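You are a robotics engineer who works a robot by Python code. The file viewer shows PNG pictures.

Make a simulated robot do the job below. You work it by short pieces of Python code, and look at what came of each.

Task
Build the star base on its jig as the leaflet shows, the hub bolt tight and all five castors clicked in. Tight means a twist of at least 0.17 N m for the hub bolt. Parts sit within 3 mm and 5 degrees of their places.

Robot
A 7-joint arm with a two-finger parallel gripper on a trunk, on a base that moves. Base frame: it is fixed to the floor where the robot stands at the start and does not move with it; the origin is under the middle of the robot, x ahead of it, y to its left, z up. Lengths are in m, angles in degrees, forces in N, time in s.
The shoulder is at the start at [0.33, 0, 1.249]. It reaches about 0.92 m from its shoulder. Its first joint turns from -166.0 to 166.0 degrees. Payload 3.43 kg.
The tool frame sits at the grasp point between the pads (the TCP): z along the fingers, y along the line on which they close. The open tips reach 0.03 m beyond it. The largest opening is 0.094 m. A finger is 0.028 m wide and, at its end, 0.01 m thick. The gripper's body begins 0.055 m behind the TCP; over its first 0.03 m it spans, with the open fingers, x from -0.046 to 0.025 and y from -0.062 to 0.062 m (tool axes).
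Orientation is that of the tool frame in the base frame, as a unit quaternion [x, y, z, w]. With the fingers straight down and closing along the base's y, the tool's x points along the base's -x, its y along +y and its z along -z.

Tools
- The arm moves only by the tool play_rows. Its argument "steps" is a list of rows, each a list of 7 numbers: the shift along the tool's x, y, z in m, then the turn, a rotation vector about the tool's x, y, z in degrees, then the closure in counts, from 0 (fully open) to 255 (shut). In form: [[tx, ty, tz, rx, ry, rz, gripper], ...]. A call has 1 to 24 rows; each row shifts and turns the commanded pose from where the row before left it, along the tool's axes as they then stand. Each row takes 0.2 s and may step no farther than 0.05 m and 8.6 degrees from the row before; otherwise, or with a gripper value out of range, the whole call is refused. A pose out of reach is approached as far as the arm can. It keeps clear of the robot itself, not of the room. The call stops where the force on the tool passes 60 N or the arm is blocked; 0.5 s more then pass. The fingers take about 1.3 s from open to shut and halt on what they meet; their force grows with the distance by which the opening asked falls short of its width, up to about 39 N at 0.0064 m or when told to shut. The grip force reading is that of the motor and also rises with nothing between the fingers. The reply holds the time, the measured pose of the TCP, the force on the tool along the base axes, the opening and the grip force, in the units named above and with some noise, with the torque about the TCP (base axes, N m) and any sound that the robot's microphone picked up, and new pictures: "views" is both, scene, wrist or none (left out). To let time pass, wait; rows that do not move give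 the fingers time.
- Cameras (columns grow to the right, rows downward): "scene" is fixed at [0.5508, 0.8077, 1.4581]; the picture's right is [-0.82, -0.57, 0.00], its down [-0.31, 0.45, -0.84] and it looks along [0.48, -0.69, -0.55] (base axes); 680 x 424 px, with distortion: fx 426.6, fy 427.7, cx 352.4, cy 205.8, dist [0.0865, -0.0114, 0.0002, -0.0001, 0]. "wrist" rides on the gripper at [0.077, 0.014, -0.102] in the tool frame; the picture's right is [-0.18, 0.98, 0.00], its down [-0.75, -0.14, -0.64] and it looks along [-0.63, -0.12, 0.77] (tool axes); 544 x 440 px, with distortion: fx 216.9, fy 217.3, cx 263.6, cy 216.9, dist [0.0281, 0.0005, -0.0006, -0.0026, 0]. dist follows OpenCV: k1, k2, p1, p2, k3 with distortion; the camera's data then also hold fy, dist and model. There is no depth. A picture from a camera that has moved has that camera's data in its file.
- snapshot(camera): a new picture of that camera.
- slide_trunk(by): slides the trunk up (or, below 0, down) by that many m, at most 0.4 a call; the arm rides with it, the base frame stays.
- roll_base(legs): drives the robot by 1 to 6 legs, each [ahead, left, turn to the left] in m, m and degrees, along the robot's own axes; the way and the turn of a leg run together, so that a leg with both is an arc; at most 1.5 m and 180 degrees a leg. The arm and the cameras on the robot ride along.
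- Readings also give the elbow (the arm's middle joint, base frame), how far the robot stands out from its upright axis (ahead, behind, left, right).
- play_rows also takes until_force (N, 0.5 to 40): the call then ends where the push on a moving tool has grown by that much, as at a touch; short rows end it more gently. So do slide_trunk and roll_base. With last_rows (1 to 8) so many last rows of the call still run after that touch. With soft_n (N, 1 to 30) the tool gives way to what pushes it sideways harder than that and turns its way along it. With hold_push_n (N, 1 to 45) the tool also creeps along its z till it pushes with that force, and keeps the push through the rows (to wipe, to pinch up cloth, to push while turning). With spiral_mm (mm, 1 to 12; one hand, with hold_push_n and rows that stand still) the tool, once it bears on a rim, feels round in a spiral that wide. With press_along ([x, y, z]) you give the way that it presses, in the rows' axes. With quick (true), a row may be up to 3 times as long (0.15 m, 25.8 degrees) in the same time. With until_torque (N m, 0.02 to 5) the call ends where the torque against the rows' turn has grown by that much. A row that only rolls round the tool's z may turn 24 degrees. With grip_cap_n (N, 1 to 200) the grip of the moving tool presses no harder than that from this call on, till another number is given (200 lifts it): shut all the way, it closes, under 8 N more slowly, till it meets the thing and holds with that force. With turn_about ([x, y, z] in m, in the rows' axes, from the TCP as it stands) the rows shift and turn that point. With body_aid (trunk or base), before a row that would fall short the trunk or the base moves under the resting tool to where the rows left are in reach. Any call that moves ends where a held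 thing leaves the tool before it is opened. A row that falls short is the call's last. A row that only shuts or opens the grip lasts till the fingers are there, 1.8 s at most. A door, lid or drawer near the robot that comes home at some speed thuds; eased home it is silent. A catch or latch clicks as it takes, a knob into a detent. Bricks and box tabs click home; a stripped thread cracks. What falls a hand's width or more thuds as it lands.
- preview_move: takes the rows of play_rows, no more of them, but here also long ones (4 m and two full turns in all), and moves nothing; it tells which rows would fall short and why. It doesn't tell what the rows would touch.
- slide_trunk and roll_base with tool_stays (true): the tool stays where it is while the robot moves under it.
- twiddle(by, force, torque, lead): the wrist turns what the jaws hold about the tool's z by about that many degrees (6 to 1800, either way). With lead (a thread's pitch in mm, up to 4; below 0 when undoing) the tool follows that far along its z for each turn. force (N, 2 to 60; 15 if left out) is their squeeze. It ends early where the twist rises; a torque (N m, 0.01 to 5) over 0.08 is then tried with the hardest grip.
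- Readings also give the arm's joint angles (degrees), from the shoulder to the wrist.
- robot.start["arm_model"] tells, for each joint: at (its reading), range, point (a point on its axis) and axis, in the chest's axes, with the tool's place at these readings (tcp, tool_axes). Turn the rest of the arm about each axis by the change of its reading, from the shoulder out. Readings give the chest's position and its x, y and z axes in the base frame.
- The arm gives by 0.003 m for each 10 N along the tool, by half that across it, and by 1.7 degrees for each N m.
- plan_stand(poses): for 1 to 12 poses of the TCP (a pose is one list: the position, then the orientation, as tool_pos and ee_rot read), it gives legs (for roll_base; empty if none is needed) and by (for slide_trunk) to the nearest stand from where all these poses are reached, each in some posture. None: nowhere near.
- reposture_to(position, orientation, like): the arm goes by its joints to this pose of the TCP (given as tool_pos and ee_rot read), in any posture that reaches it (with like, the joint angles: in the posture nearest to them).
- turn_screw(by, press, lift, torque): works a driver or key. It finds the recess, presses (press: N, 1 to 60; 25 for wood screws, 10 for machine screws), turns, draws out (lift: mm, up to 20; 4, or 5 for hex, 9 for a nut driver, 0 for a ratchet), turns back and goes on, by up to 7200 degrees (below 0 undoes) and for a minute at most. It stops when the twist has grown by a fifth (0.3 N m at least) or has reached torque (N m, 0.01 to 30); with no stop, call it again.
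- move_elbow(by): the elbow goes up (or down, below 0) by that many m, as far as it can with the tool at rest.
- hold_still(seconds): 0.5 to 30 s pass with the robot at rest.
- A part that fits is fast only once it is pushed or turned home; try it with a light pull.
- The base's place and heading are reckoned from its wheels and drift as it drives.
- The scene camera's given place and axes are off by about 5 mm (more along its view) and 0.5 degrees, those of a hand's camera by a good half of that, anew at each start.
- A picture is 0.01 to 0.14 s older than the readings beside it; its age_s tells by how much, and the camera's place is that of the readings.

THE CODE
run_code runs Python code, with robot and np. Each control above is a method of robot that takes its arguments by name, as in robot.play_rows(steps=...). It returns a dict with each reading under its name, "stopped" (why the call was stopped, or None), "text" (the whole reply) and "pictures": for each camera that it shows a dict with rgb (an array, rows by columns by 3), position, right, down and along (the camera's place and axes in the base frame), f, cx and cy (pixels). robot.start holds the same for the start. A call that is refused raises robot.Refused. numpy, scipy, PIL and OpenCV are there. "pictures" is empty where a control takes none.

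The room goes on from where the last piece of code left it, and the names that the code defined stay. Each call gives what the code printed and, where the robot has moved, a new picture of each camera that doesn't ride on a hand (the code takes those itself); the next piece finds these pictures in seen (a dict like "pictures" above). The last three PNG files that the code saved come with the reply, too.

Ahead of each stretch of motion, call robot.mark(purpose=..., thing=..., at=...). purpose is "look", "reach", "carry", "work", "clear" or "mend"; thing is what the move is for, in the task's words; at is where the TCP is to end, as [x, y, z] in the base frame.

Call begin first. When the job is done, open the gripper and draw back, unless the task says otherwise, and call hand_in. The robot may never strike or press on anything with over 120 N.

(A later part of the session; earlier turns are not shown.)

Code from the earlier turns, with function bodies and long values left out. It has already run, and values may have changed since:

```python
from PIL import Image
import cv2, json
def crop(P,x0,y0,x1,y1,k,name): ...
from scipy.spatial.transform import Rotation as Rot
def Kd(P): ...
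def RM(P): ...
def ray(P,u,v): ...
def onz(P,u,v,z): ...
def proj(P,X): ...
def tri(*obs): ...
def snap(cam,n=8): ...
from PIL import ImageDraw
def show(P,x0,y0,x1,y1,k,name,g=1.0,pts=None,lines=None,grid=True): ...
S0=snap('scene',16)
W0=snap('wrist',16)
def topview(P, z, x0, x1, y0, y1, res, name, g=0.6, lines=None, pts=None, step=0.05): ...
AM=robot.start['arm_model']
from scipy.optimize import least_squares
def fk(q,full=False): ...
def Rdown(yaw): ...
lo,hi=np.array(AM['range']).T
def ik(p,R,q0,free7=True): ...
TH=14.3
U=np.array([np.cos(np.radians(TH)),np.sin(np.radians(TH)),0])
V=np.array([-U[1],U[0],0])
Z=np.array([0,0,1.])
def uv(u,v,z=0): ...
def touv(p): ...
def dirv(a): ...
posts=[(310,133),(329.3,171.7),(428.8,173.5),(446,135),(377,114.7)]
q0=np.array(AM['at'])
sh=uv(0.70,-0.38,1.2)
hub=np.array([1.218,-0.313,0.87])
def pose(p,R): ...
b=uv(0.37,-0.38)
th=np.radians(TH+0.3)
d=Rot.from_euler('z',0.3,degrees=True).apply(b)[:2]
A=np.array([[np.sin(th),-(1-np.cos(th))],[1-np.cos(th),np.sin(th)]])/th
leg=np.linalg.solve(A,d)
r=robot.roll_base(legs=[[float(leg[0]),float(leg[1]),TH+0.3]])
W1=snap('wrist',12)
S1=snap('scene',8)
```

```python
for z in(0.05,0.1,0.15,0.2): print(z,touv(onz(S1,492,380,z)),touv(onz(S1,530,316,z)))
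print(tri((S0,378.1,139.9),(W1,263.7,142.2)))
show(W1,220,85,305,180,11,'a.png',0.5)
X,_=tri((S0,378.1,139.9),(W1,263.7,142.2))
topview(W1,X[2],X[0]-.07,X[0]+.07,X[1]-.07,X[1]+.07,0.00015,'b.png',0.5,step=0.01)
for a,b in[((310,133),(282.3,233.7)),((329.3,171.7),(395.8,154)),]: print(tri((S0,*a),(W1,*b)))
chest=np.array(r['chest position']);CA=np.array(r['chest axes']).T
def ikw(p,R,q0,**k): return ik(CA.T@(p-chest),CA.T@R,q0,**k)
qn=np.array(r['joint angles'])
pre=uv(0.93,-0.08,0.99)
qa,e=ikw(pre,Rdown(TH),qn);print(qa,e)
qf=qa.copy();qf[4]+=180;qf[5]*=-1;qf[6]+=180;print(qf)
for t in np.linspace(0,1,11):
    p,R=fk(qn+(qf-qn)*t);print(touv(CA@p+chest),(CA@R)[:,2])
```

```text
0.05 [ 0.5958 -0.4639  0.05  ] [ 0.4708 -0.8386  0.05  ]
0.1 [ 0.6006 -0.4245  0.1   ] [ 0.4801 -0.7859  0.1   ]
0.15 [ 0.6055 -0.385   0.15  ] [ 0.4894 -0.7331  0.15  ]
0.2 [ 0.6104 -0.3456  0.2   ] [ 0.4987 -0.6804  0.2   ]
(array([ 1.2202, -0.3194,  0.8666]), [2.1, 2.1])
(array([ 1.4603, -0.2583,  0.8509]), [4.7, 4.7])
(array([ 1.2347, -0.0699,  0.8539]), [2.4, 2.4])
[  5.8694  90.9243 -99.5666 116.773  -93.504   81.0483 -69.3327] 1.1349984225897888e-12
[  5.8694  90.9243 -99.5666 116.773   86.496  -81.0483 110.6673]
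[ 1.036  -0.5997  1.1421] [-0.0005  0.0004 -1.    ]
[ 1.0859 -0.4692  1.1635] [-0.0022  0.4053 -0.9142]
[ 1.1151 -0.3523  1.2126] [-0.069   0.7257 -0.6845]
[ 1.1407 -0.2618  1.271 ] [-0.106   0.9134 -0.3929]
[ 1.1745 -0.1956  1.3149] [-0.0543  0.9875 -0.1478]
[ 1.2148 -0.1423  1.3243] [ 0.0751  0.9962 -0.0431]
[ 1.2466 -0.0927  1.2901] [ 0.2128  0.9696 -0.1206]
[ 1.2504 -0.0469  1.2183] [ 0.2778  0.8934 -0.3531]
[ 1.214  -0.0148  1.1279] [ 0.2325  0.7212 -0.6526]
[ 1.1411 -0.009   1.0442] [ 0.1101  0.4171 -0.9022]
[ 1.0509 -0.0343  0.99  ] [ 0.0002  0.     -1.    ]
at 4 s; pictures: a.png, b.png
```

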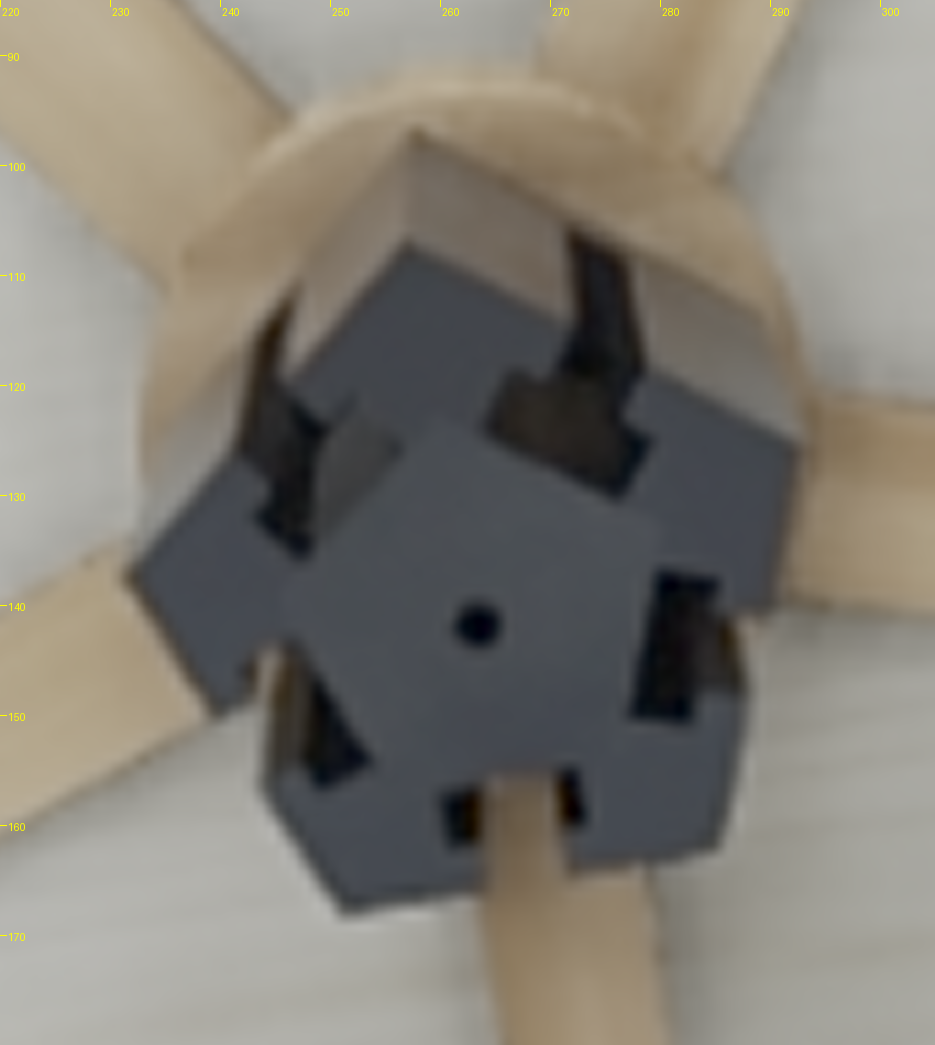

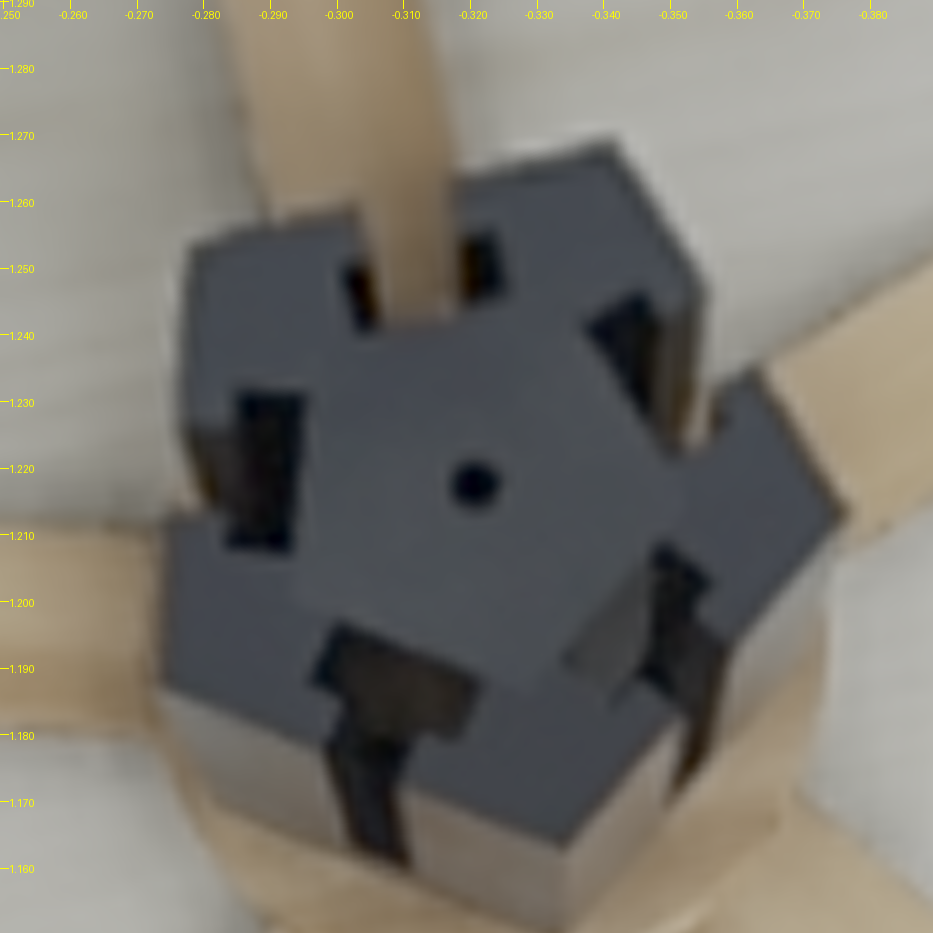

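```python
for a,b in[((387.4,273.8),(497.5,162.7)),((383.7,280),(514.5,159.3)),((277.4,243.6),(491.25,249.5)),((292.8,225.3),(455.75,257))]:
    X,e=tri((S0,*a),(W0,*b));print(touv(X),e)
pre=uv(0.955,-0.080,1.05)
qf,e=ikw(pre,Rdown(TH),qf);print(qf,e)
for v in(-0.08,0.07,0.217):
    for dz in (0,0.1): print('pick',ikw(uv(0.955,v,0.84+dz),Rdown(TH),qf))
for k in(0,1,2,-2,-1): print('place',k,ikw(hub+0.085*dirv(TH+72*k),Rdown(TH+72*k),qf))
def cur(r): return np.array(r['tool_pos']),Rot.from_quat(r['ee_rot']).as_matrix()
def rel(p0,R0,p1,R1,g): return list(map(float,np.r_[R0.T@(p1-p0),Rot.from_matrix(R0.T@R1).as_rotvec(degrees=True)]))+[g]
p0,R0=cur(r)
print(robot.preview_move(steps=[rel(p0,R0,pre,Rdown(TH),0),rel(pre,Rdown(TH),uv(0.955,0.217,0.84),Rdown(TH),0)])['text'])
```

```text
[ 0.898  -0.0184  0.8423] [1.6, 1.6]
[0.8995 0.0055 0.8456] [1.1, 1.1]
[ 1.1518 -0.005   0.8655] [0.3, 0.3]
[ 1.1519 -0.0804  0.8645] [0.6, 0.6]
[ 10.7414  89.8218 -88.6398 137.6215  90.8998 -91.0445 126.4591] 4.1807576726123207e-13
pick (array([  -1.8861,   93.8608, -132.3365,  126.7777,   64.7308,  -54.6467,
        134.9102]), np.float64(5.239233258584665e-13))
pick (array([   7.6346,   92.0988, -111.6446,  134.7162,   75.9145,  -73.275 ,
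        128.3324]), np.float64(1.7975513539428622e-13))
pick (array([ -23.3333,   93.5117, -127.7653,  103.0904,   84.3116,  -52.457 ,
        126.7272]), np.float64(1.873959187384455e-12))
pick (array([ -14.5577,   91.783 , -108.291 ,  110.0123,   85.3072,  -72.2123,
        124.5892]), np.float64(1.750429646656683e-12))
pick (array([ -56.1052,   94.7885, -146.3953,   59.6678,  131.7054,  -47.6027,
         95.9691]), np.float64(6.321627699219409e-13))
pick (array([ -38.9892,   92.0307, -110.8428,   73.1072,   98.3712,  -70.7285,
        109.8711]), np.float64(7.402831931235913e-13))
place 0 (array([  61.3972,   92.9945, -121.5695,   97.6628,   88.8016,  -58.3343,
         35.3306]), np.float64(5.414905626470182e-13))
place 1 (array([  64.264 ,   93.0836, -122.6084,  116.6283,   77.0858,  -59.6676,
        -17.4516]), np.float64(2.5012545577888027e-13))
place 2 (array([  79.042 ,   93.3933, -126.3079,  130.3732,   67.2384,  -60.7568,
        -88.1969]), np.float64(3.9573051988658334e-13))
place -2 (array([  86.3627,   93.1423, -123.2607,  120.0966,   74.7902,  -59.9268,
        180.4766]), np.float64(4.614460362328132e-13))
place -1 (array([  73.0844,   92.9889, -121.4867,   99.918 ,   87.421 ,  -58.4928,
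         98.291 ]), np.float64(4.520669539106429e-13))
every row is in reach
at 4 s; pictures: scene
```

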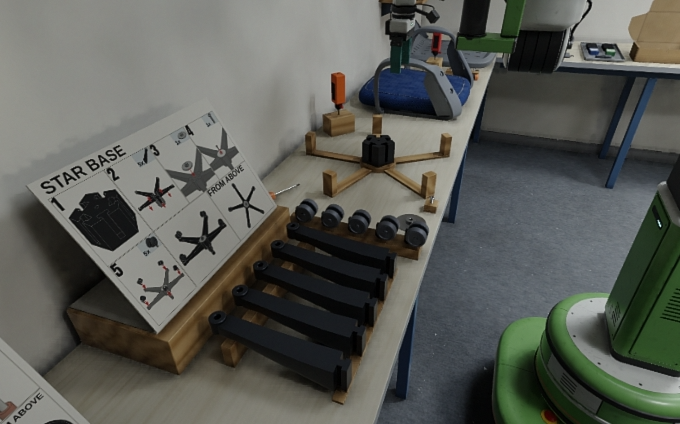

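```python
from scipy.interpolate import PchipInterpolator
ST={'g':0}
ST['p'],ST['R']=cur(r);ST['r']=r
def yaw_of(R): return np.degrees(np.arctan2(-R[1,0],-R[0,0]))
ST['yaw']=yaw_of(ST['R'])
def G(w): return float(np.clip(255*(1-w/0.094),0,255))
def brief(r):
    p,R=cur(r)
    print('t',r['clock'],'p',p,'uv',touv(p)[:2],'yaw %.2f'%yaw_of(R),'z',R[:2,2],'F',r['force'],'T',r['torque'],'gap',r['finger_gap'],r['finger_force'],'q',r['joint angles'],'stop',r['stopped'])
    known=('clock','tool_pos','ee_rot','force:','torque:','finger_gap','finger_force','joint angles','elbow','trunk travel','robot x','stands out','chest')
    for l in r['text'].split('\n'):
        if not l.startswith(known): print('   >>',l)
def plan(way,yaw=None,R=None,g=None,vmax=0.04,wmax=8.0,rad=0.05,turn=(0,1),gs=(0,1),nmin=2):
    # polyline with rounded corners, eased speed; yaw is unwrapped; R optional final orientation (small tilt)
    pts=[ST['p']]+[np.array(w,float) for w in way]
    D=[pts[0]]
    for i in range(1,len(pts)-1):
        a,b,c=pts[i-1:i+2];la=np.linalg.norm(b-a);lc=np.linalg.norm(c-b)
        p1=b+(a-b)/la*min(rad,la*0.45);p2=b+(c-b)/lc*min(rad,lc*0.45)
        for t in np.linspace(0,1,12):D.append((1-t)**2*p1+2*t*(1-t)*b+t*t*p2)
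    D.append(pts[-1]);D=np.array(D);s=np.r_[0,np.cumsum(np.linalg.norm(np.diff(D,axis=0),axis=1))];L=max(s[-1],1e-9);s[-1]=L
    y0=ST['yaw'];y1=y0 if yaw is None else yaw
    T0=Rot.from_matrix(Rdown(y0).T@ST['R']).as_rotvec()
    if R is not None: T1=Rot.from_matrix(Rdown(y1).T@R).as_rotvec()
    else: T1=T0 if yaw is None else np.zeros(3)
    f=np.linspace(0,1,400)
    def ph(f,t): return np.clip((f-t[0])/(t[1]-t[0]),0,1)
    ang=abs(y1-y0)+np.degrees(np.linalg.norm(T1-T0))
    cost=np.r_[0,np.cumsum(np.maximum(np.diff(f)*L/vmax,np.diff(ph(f,turn))*ang/wmax)+1e-9)]
    C=cost[-1];n=max(nmin,int(np.ceil(C)))
    while True:
        w=np.ones(n)
        if n>=3: w[0]=w[-1]=0.5
        if n>=6: w[0]=w[-1]=0.35;w[1]=w[-2]=0.7
        if w.sum()>=C: break
        n+=1
    ff=np.interp(np.cumsum(w)/w.sum()*C,cost,f);out=[];g0=ST['g'];g1=g0 if g is None else g
    for x in ff:
        p=np.array([np.interp(x*L,s,D[:,i]) for i in range(3)]);a=float(ph(x,turn));y=y0+(y1-y0)*a
        out.append((p,Rdown(y)@Rot.from_rotvec(T0+(T1-T0)*a).as_matrix(),g1 if x>=gs[0] else g0,y))
    return out
def rows_of(pl):
    p,R=ST['p'],ST['R'];rows=[]
    for q,Q,g,y in pl: rows.append(rel(p,R,q,Q,g));p,R=q,Q
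    return rows
def sync(r):
    p,R=cur(r);y=yaw_of(R);ST['yaw']=y+360*round((ST['yaw']-y)/360);ST['p'],ST['R']=p,R;ST['r']=r
def run(pl,**k):
    nc=int(np.ceil(len(pl)/24));m=int(np.ceil(len(pl)/nc))
    for i in range(0,len(pl),m):
        part=pl[i:i+m];r=robot.play_rows(steps=rows_of(part),**k)
        ST['p'],ST['R'],ST['g'],ST['yaw']=part[-1];ST['r']=r
        brief(r);print('   err mm',(np.array(r['tool_pos'])-ST['p'])*1000)
        if r['stopped'] or np.linalg.norm(np.array(r['tool_pos'])-ST['p'])>0.02: sync(r);break
    return r
def go(way,**k):
    ex={a:k.pop(a) for a in list(k) if a in('until_force','soft_n','grip_cap_n','hold_push_n','body_aid','last_rows','until_torque','quick')}
    return run(plan(way,**k),**ex)
def prev(way,**k):
    pl=plan(way,**k)
    if len(pl)>24: pl=[pl[i] for i in np.linspace(0,len(pl)-1,24).astype(int)]
    t=robot.preview_move(steps=rows_of(pl))['text'];print(len(pl),t);return t.startswith('every row')
def mark(pu,th,at): robot.mark(purpose=pu,thing=th,at=[float(x) for x in at])
mark('reach','first leg',uv(0.955,-0.08,0.84))
r=go([uv(0.955,-0.08,1.03)],yaw=TH,g=G(0.066),vmax=0.045)
W2=snap('wrist',12);show(W2,0,0,544,440,2,'a.png',0.7)
```

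```text
t 7.0 p [0.9467 0.1609 1.0308] uv [ 0.9571 -0.0779] yaw 14.14 z [-0.0017 -0.0022] F [0.2, 0.0, -0.3] T [-0.02, 0.04, 0.01] gap 0.0661 0.0 q [7.5, 96.4, -97.0, 114.0, -86.9, 81.2, -74.4] stop None
   >> joints allow a turn about the tool's z of: [250.0, -90.0]
   err mm [1.5301 2.5372 0.8   ]
at 7 s; pictures: scene, a.png
```

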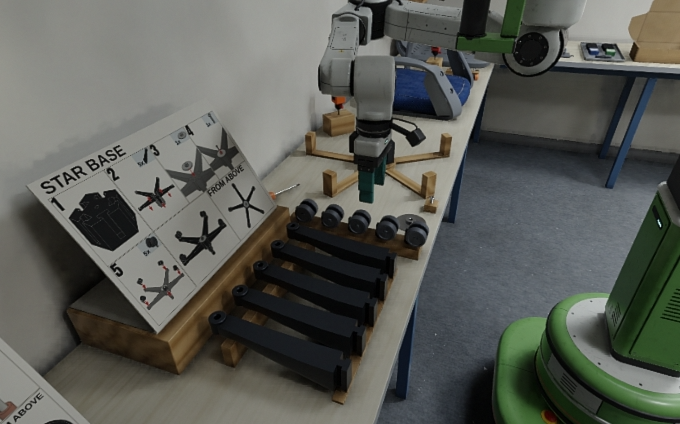

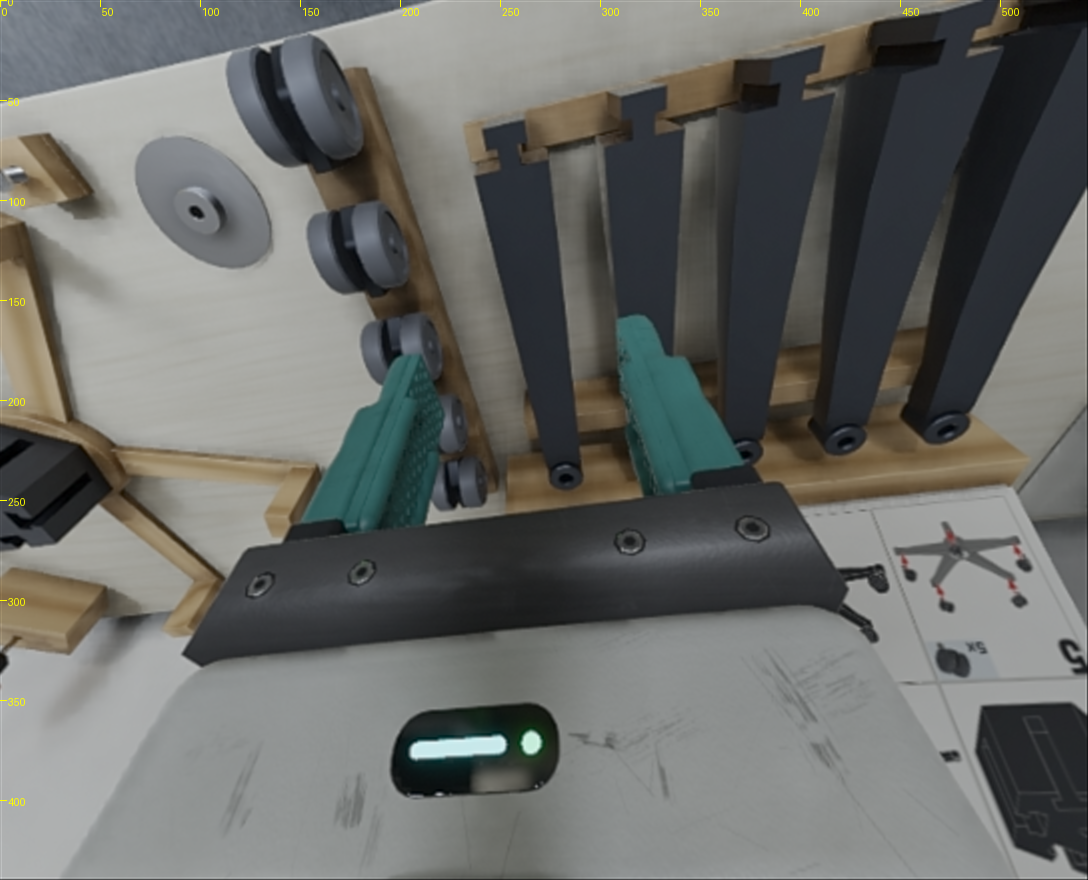

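```python
rs=[robot.snapshot(camera='wrist') for i in range(5)]
print(rs[0].keys())
for x in rs: P=x['pictures']['wrist'];print(P['position'],P['right'],P['along'])
for rr,P in((robot.start,W0),(r,W2)):
    p,R=cur(rr);print(R.T@(P['position']-p),'\n',R.T@RM(P))
def tv(P,c,yaw,a0,a1,b0,b1,res,name,g=0.6,lines=None,pts=None,step=0.01,slope=0.):
    # rectified view in a frame at c, turned by yaw (up = along yaw), plane may slope along it
    Rr=Rot.from_euler('ZY',[yaw,-slope],degrees=True).as_matrix();Q=dict(P)
    Q['position']=Rr.T@(P['position']-c)
    for k in('right','down','along'):Q[k]=Rr.T@P[k]
    topview(Q,0,a0,a1,b0,b1,res,name,g,lines,pts,step)
show(W2,225,35,355,105,8,'a.png',0.6)
tv(W2,Z*0.845,TH,0.87,0.98,-0.12,0.11,0.0002,'b.png')
show(W2,430,240,544,360,8,'c.png',0.8)
for a,b in [((292.8,225.3),(283,238.3)),((239.7,289.1),(423,219.5)),((217,316.4),(473.3,213.5))]:
    X,e=tri((S0,*a),(W2,*b));print(touv(X),e)
```

```text
dict_keys(['stopped', 'text', 'taken', 'pictures'])
[0.8669 0.1585 1.1326] [-0.0621  0.9981 -0.0025] [ 0.6404  0.0379 -0.7672]
[0.8669 0.1585 1.1326] [-0.0621  0.9981 -0.0025] [ 0.6404  0.0379 -0.7672]
[0.8669 0.1585 1.1326] [-0.0621  0.9981 -0.0025] [ 0.6404  0.0379 -0.7672]
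[0.8669 0.1585 1.1326] [-0.0621  0.9981 -0.0025] [ 0.6404  0.0379 -0.7672]
[0.8669 0.1585 1.1326] [-0.0621  0.9981 -0.0025] [ 0.6404  0.0379 -0.7672]
[ 0.0785  0.016  -0.1016] 
 [[-0.1816 -0.7543 -0.6309]
 [ 0.9834 -0.1402 -0.1153]
 [-0.0015 -0.6414  0.7672]]
[ 0.0782  0.017  -0.1017] 
 [[-0.1835 -0.753  -0.6319]
 [ 0.983  -0.1403 -0.1183]
 [ 0.0004 -0.6429  0.7659]]
[ 1.151  -0.0784  0.8668] [0.1, 0.1]
[1.1506 0.1467 0.8663] [0.3, 0.3]
[1.1518 0.2184 0.8653] [0.3, 0.3]
at 7 s; pictures: a.png, b.png, c.png
```

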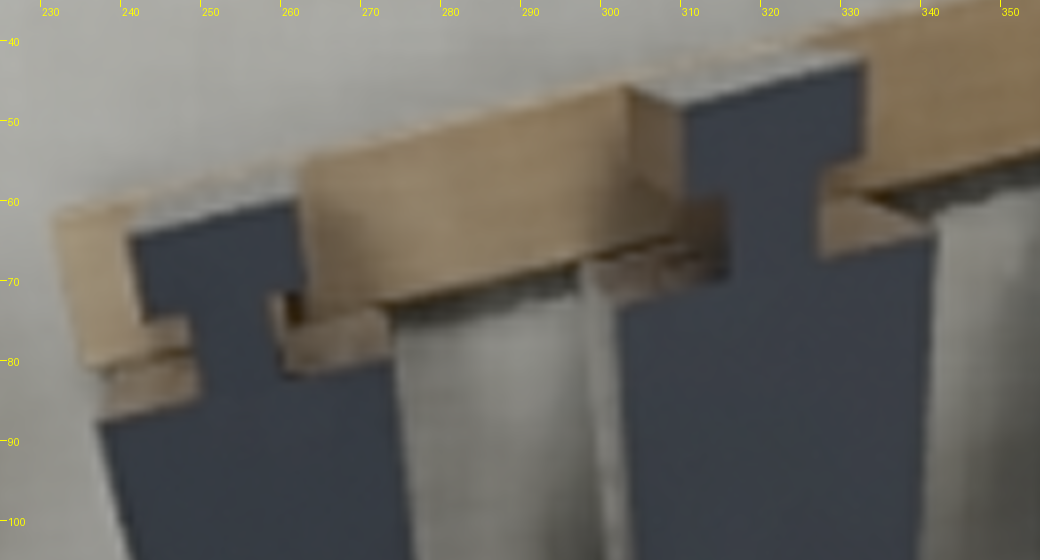

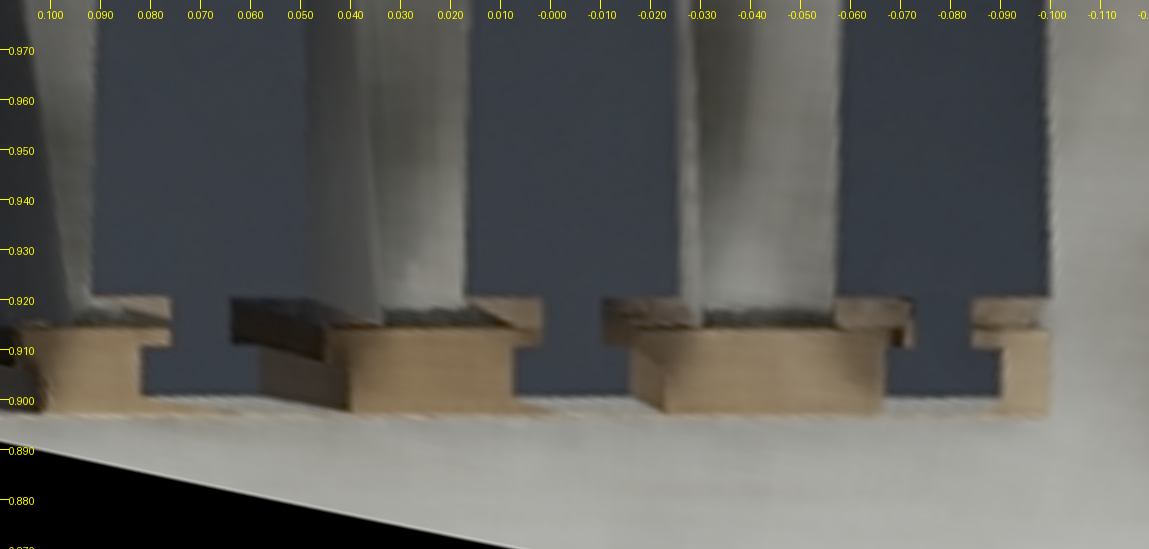

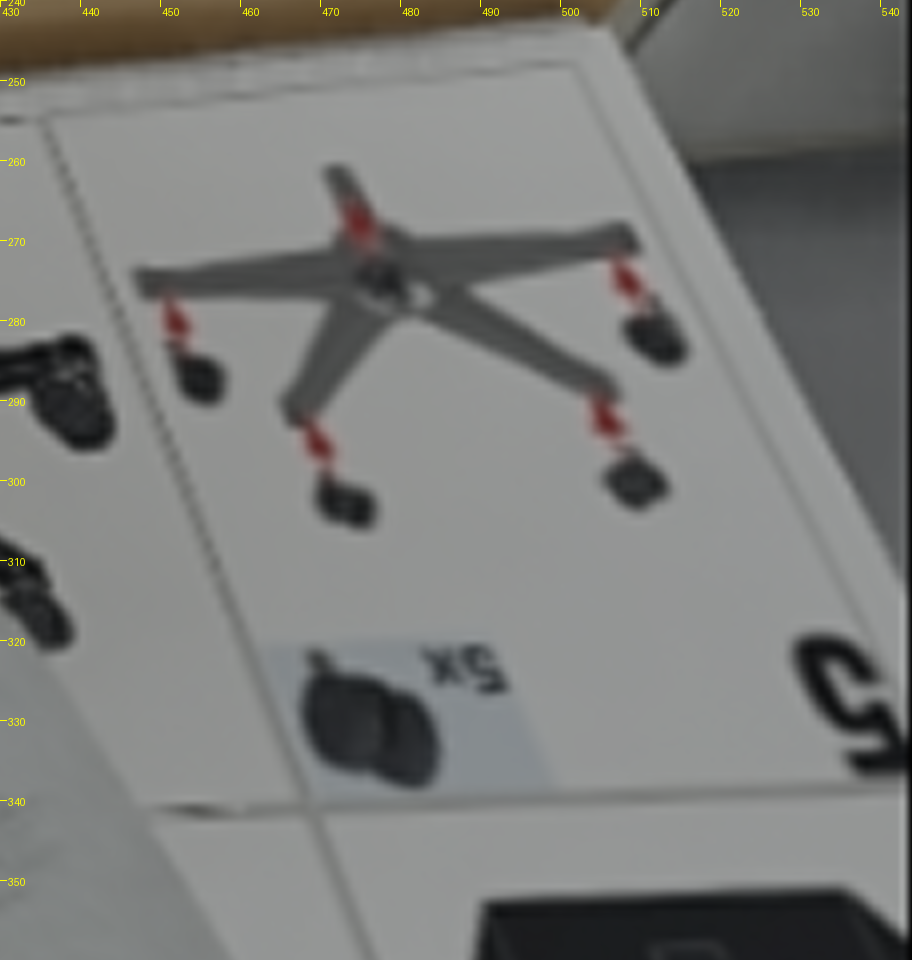

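```python
CT_p=np.array([0.077,0.014,-0.102]);CT_R=Rdown(0).T@RM(W0)
def toolpose(P):
    R=RM(P)@CT_R.T;return P['position']-R@CT_p,R
def intool(P):
    Q=dict(P);Q['position']=CT_p.copy();Q['right'],Q['down'],Q['along']=CT_R.T.copy();return Q
for P in(W0,W1,W2):
    p,R=toolpose(P);print(p,touv(p),yaw_of(R),R[:,2])
def onplane(P,u,v,n,d):
    o,w=ray(P,u,v);n=np.array(n,float);return o+w*(d-o@n)/(w@n)
show(W2,140,140,400,280,4.2,'a.png',0.7)
for px in[(309,159),(322,158),(331,177),(342,178),(371,232),(327,248),(197,178),(210,177),(189,202),(179,204),(150,260),(188,262)]:
    print(px,onplane(intool(W2),*px,[1,0,0],0.014),onplane(intool(W2),*px,[1,0,0],0.008))
S2=snap('scene',8);show(S2,335,110,435,215,9,'b.png',0.6)
```

```text
[ 0.6704 -0.2253  1.1415] [ 0.594  -0.3839  1.1415] -1.1072331564682792e-14 [-0. -0. -1.]
[ 1.1519 -0.3241  1.1416] [ 1.0362 -0.5986  1.1416] 13.82662194285264 [-0.0001 -0.0011 -1.    ]
[0.945  0.1633 1.0306] [ 0.9561 -0.0752  1.0306] 14.13776460729941 [ 0.0004 -0.004  -1.    ]
(309, 159) [0.014 0.031 0.024] [0.008  0.0326 0.036 ]
(322, 158) [0.014  0.0386 0.0223] [0.008  0.0409 0.0342]
(331, 177) [ 0.014   0.0386 -0.0006] [0.008  0.0409 0.009 ]
(342, 178) [ 0.014   0.0435 -0.0033] [0.008  0.0463 0.0061]
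(371, 232) [ 0.014   0.0432 -0.0432] [ 0.008   0.046  -0.0376]
(327, 248) [ 0.014   0.026  -0.0483] [ 0.008   0.0271 -0.0432]
(197, 178) [ 0.014  -0.042   0.0241] [ 0.008  -0.0473  0.0361]
(210, 177) [ 0.014  -0.0328  0.0225] [ 0.008  -0.0372  0.0344]
(189, 202) [ 0.014 -0.04  -0.003] [ 0.008  -0.0452  0.0064]
(179, 204) [ 0.014  -0.0458 -0.0035] [ 0.008  -0.0515  0.0059]
(150, 260) [ 0.014  -0.0461 -0.0428] [ 0.008  -0.0519 -0.0372]
(188, 262) [ 0.014  -0.0284 -0.0466] [ 0.008  -0.0324 -0.0413]
at 7 s; pictures: a.png, b.png
```

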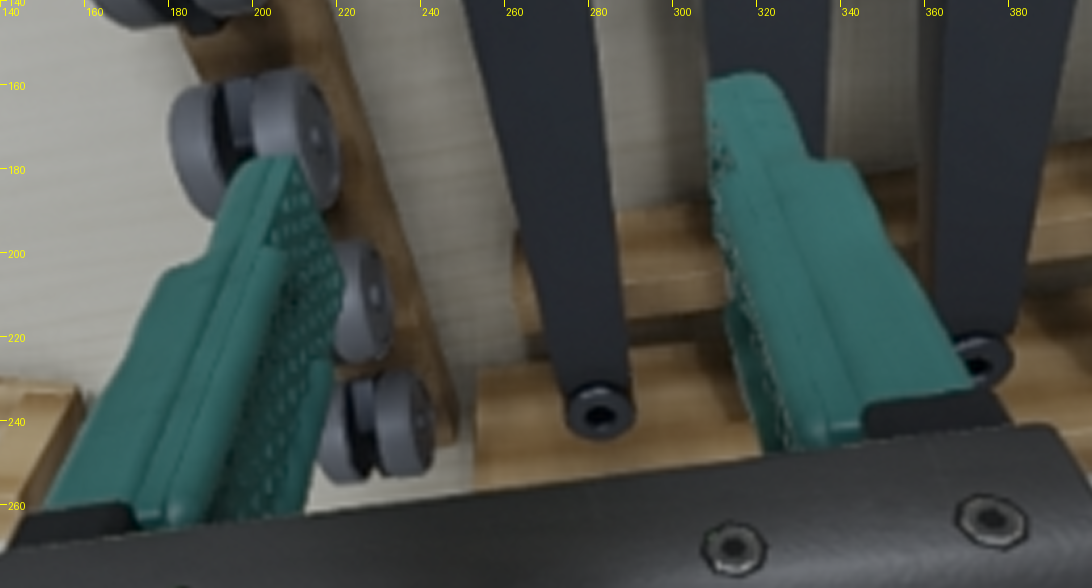

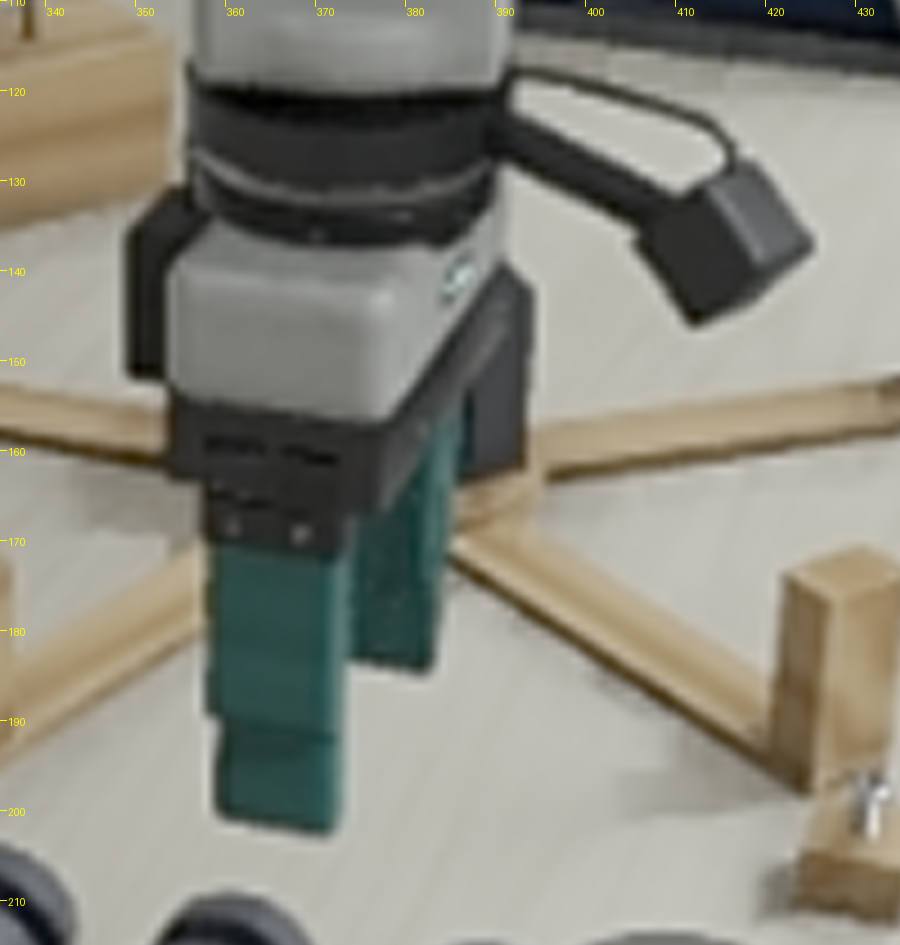

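```python
CT_p=np.array([0.078,0.0157,-0.1017])
def resync(P):
    p,R=toolpose(P);y=yaw_of(R);ST['yaw']=y+360*round((ST['yaw']-y)/360);ST['p'],ST['R']=p,R
    print('cam-pose',p,'uv',touv(p)[:2],'yaw %.2f'%ST['yaw'],'z',R[:2,2])
def look(n=10):
    P=snap('wrist',n);resync(P);return P
resync(W2)
r=go([uv(0.955,-0.0785,0.93),uv(0.955,-0.0785,0.836)],yaw=TH,g=G(0.060),vmax=0.03)
W3=look();show(W3,0,0,544,440,2,'a.png',0.7)
tv(W3,Z*0.843,TH,0.88,1.0,-0.13,0.03,0.00015,'b.png')
```

```text
cam-pose [0.9464 0.1619 1.0309] uv [ 0.9571 -0.0769] yaw 14.14 z [ 0.0004 -0.004 ]
t 9.4 p [0.9441 0.1572 0.8328] uv [ 0.9537 -0.0809] yaw 14.36 z [-0.0008  0.006 ] F [0.0, 0.2, -0.2] T [0.0, 0.02, 0.01] gap 0.0601 0.1 q [4.2, 80.2, -115.4, 104.8, -107.3, 68.3, -74.3] stop None
   >> joints allow a turn about the tool's z of: [280.0, -100.0]
   err mm [-0.6994 -2.6163 -3.2   ]
cam-pose [0.945  0.1569 0.8333] uv [ 0.9545 -0.0813] yaw 14.23 z [0.0001 0.0036]
at 9 s; pictures: scene, a.png, b.png
```

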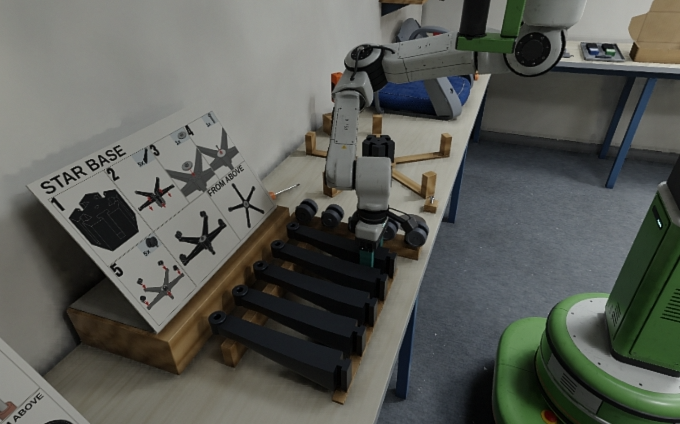

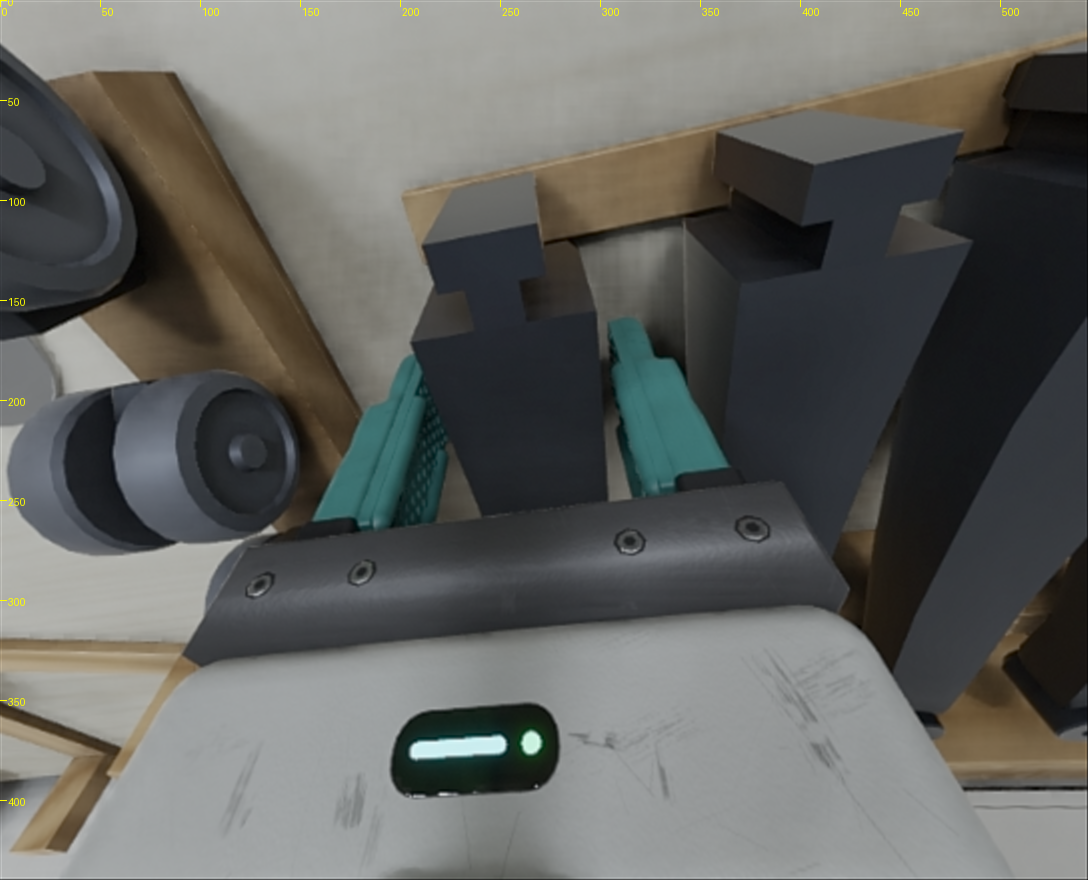

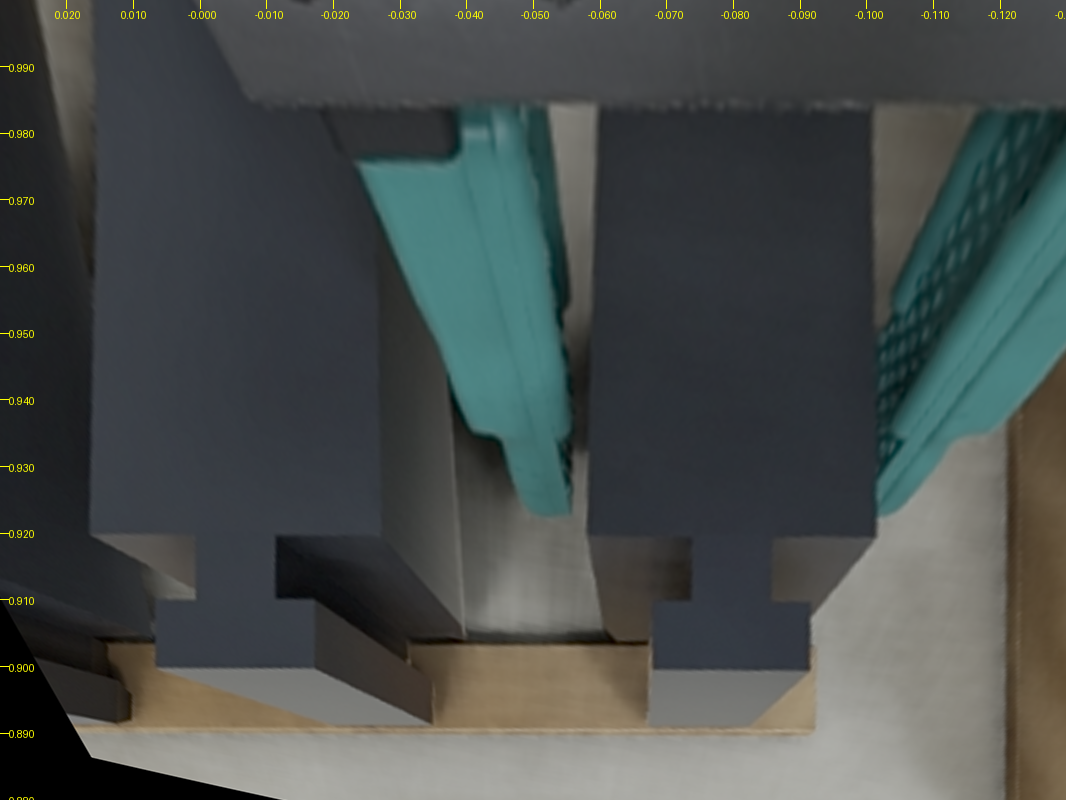

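```python
from scipy.ndimage import map_coordinates, gaussian_filter1d
def edge_obs(P,segs,rng=3.0,trim=1.5,minstr=1.0):
    img=np.asarray(P['rgb'],float);obs=[]
    for i,(A,B) in enumerate(segs):
        a,b=proj(P,[A,B]);Lp=np.linalg.norm(b-a)
        if Lp<2*trim+1.5: continue
        n=max(1,int((Lp-2*trim)/7));e=np.linspace(trim/Lp,1-trim/Lp,n+1)
        for j in range(n):
            ts=np.linspace(e[j],e[j+1],7);q=proj(P,A+np.outer(ts,B-A));d=q[-1]-q[0];d/=np.linalg.norm(d);nn=np.array([-d[1],d[0]])
            if q[:,0].min()<3 or q[:,1].min()<3 or q[:,0].max()>img.shape[1]-4 or q[:,1].max()>img.shape[0]-4: continue
            o=np.arange(-rng-1,rng+1.01,0.125);xy=q[:,None,:]+o[None,:,None]*nn
            pr=np.stack([map_coordinates(img[...,c],[xy[...,1],xy[...,0]],order=1).mean(0) for c in range(3)],1)
            gr=np.linalg.norm(gaussian_filter1d(pr,4,axis=0,order=1),axis=1)*8
            m=np.abs(o)<=rng;loc=[k for k in range(1,len(o)-1) if m[k] and gr[k]>=gr[k-1] and gr[k]>gr[k+1] and gr[k]>minstr]
            if not loc: continue
            k=max(loc,key=lambda k:gr[k]*np.exp(-0.5*(o[k]/(rng*0.6))**2))
            off=o[k]+0.125*0.5*(gr[k-1]-gr[k+1])/(gr[k-1]-2*gr[k]+gr[k+1])
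            obs.append((i,ts[3],q[3]+off*nn,nn,min(1,gr[k]/8)))
    return obs
def fit(views,x0,sig,rngs=(4,2.5,1.5,1.5),verbose=True):
    # views: list of (picture, function x->segments); sig: prior widths
    x0=np.array(x0,float);sig=np.array(sig,float);z=np.zeros(len(x0))
    for rg in rngs:
        O=[edge_obs(P,f(x0+z*sig),rg) for P,f in views]
        def res(z):
            out=[]
            for (P,f),ob in zip(views,O):
                if not ob: continue
                S=f(x0+z*sig);q=proj(P,[S[i][0]+t*(S[i][1]-S[i][0]) for i,t,_,_,_ in ob])
                out+=[(q[j]-o[2])@o[3]*o[4] for j,o in enumerate(ob)]
            return np.r_[out,z*0.2]
        s=least_squares(res,z,loss='soft_l1',f_scale=0.25,diff_step=None,x_scale=1.0);z=s.x
    if verbose: print('fit n',[len(o) for o in O],'med px %.2f'%np.median(np.abs(s.fun[:-len(z)])))
    return x0+z*sig
LD=dict(hw=0.0118,hd=0.010,nw=0.006,L=0.020,bw=0.0217,H=0.06,bw2=0.0205,rise=0.001)
def legsegs(D,body=True,bottom=True):
    hw,hd,nw,L,bw,H=[D[k] for k in('hw','hd','nw','L','bw','H')];S=[((0,-hw,0),(0,hw,0))]
    for s in(1,-1):
        S+=[((0,s*hw,0),(hd,s*hw,0)),((hd,s*hw,0),(hd,s*nw,0)),((hd,s*nw,0),(L,s*nw,0)),((L,s*nw,0),(L,s*bw,0))]
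        if bottom: S+=[((0,s*hw,0),(0,s*hw,-H))]
        if body: S+=[((L,s*bw,0),(0.075,s*D['bw2'],D['rise']))]
    if bottom:S+=[((0,-hw,-H),(0,hw,-H))]
    return np.array(S,float)
def Rypr(a): return Rot.from_euler('ZYX',a,degrees=True).as_matrix()
def place(S,x): return S@Rypr(x[3:6]).T+x[:3]
keys=list(LD)
def m3(x):
    D=dict(zip(keys,x[12:]));return np.r_[place(legsegs(D),x[:6]),place(legsegs(D,body=False),np.r_[x[6:8],x[2],x[9],x[4:6]])]
x0=np.r_[uv(0.8997,-0.0797,0.843),TH,0,0,uv(0.8999,-0.0053,0.843),TH,0,0,[LD[k] for k in keys]]
sg=[.003]*3+[1]*3+[.003]*3+[1]*3+[.001]*5+[.005,.001,.002]
x=fit([(W3,m3)],x0,sg);print(touv(x[:3]),x[3:6],touv(x[6:9]),x[9],dict(zip(keys,x[12:].round(4))))
show(W3,190,40,500,270,3.6,'a.png',0.6,lines=m3(x))
xb=fit([(W3,m3),(W2,m3)],x,sg);print(touv(xb[:3]),xb[3:6],touv(xb[6:9]),xb[9],dict(zip(keys,xb[12:].round(4))))
show(W2,225,35,355,135,8,'b.png',0.6,lines=m3(xb))
```

```text
fit n [124] med px 0.07
[ 0.8994 -0.0796  0.8433] [13.9761  0.0119  0.1101] [ 0.8997 -0.0054  0.843 ] 14.11803461585846 {'hw': np.float64(0.0119), 'hd': np.float64(0.0103), 'nw': np.float64(0.006), 'L': np.float64(0.02), 'bw': np.float64(0.0218), 'H': np.float64(0.0563), 'bw2': np.float64(0.0208), 'rise': np.float64(0.0)}
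fit n [124, 39] med px 0.10
[ 0.9003 -0.0801  0.8398] [14.211  -0.0005  0.1278] [ 0.9006 -0.003   0.843 ] 14.127380650206211 {'hw': np.float64(0.0124), 'hd': np.float64(0.0107), 'nw': np.float64(0.0062), 'L': np.float64(0.0207), 'bw': np.float64(0.0226), 'H': np.float64(0.0585), 'bw2': np.float64(0.0212), 'rise': np.float64(0.0019)}
at 9 s; pictures: a.png, b.png
```

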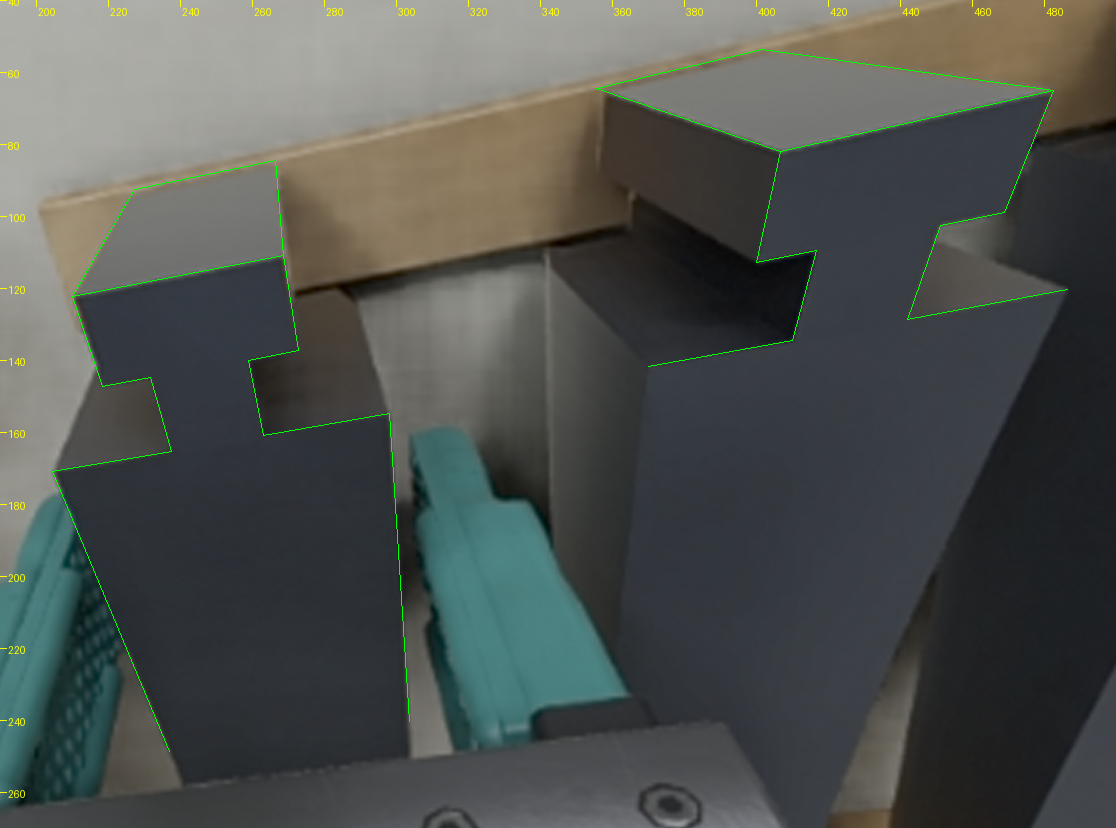

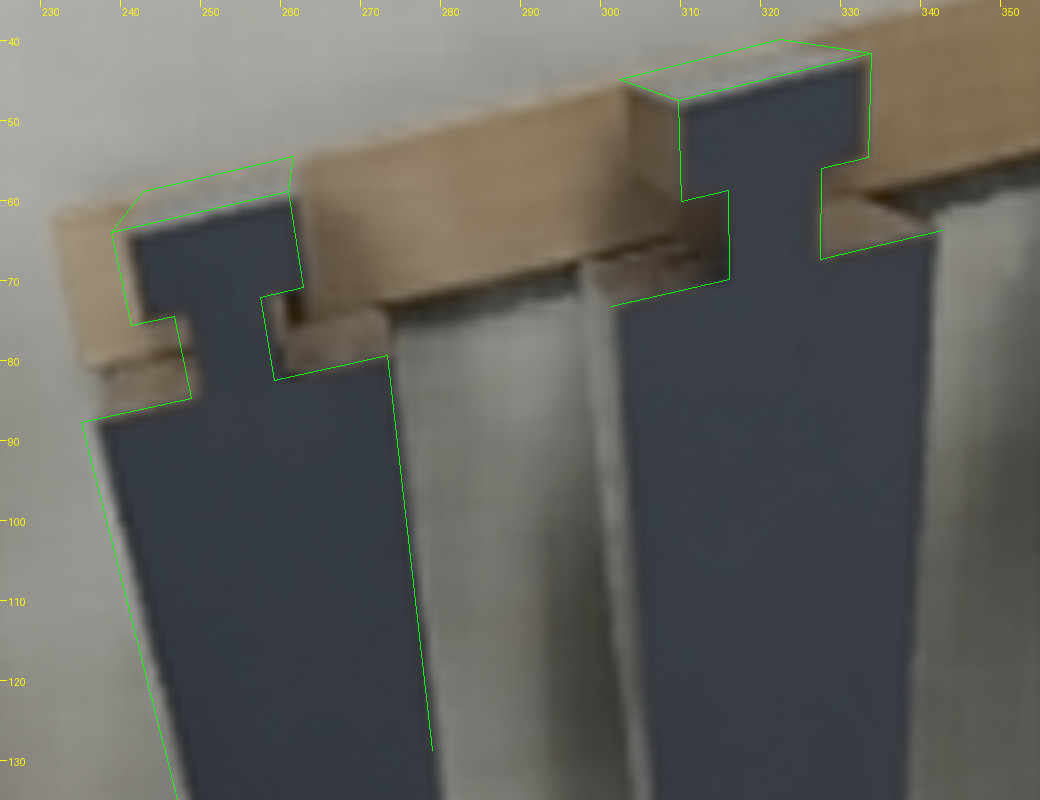

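```python
LD=dict(hw=0.01203,hd=0.0103,nw=0.00605,L=0.0202,bw=0.02203,H=0.0569,bw2=0.0205,rise=0.001)
def mleg(x): return place(legsegs(LD),x)
def m4(x): return place(legsegs({**LD,'bw2':x[6],'rise':x[7]}),x[:6])
x=fit([(W3,m4)],np.r_[uv(0.8997,-0.0798,0.8423),TH,0,0,0.0205,0.001],[.003]*3+[1]*3+[.002,.003],rngs=(3,3,2,1.5));print(touv(x[:3]),x[3:])
LD['bw2'],LD['rise']=x[6:]
def grip(g,dp=(0,0,0),n=1,**k):
    p=ST['p']+np.array(dp)
    return run([(p,ST['R'],g,ST['yaw'])]*(n+(1 if np.any(dp) else 0)),**k)
r=grip(255,V*0.0015)
W4=look()
x4=fit([(W4,mleg)],x[:6],[.003]*3+[2]*3);print(touv(x4[:3]),x4[3:])
def inhand(P,x):
    p,R=toolpose(P);return R.T@(x[:3]-p),R.T@Rypr(x[3:6])
def fromhand(P,h):
    p,R=toolpose(P);return np.r_[p+R@h[0],Rot.from_matrix(R@h[1]).as_euler('ZYX',degrees=True)]
h=inhand(W4,x4);print(h[0])
show(W4,160,60,380,270,4.5,'a.png',0.6,lines=mleg(x4))
```

```text
fit n [62] med px 0.07
[ 0.8997 -0.0797  0.8424] [13.9763 -0.0806  0.214   0.0211 -0.0002]
t 10.7 p [0.9437 0.1589 0.8342] uv [ 0.9537 -0.0791] yaw 14.25 z [0.0015 0.0042] F [-0.9, -0.6, 1.4] T [-0.04, -0.07, -0.02] gap 0.0466 39.0 q [4.0, 80.2, -115.2, 104.6, -107.0, 68.5, -74.3] stop None
   >> joints allow a turn about the tool's z of: [280.0, -100.0]
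   err mm [-0.9055  0.5213  0.8772]
cam-pose [0.9447 0.1586 0.8361] uv [ 0.9546 -0.0797] yaw 14.16 z [0.001  0.0023]
fit n [59] med px 0.10
[ 0.9001 -0.0801  0.844 ] [14.0264 -0.1137  0.1668]
[ 0.0545 -0.0005 -0.008 ]
at 11 s; pictures: scene, a.png
```

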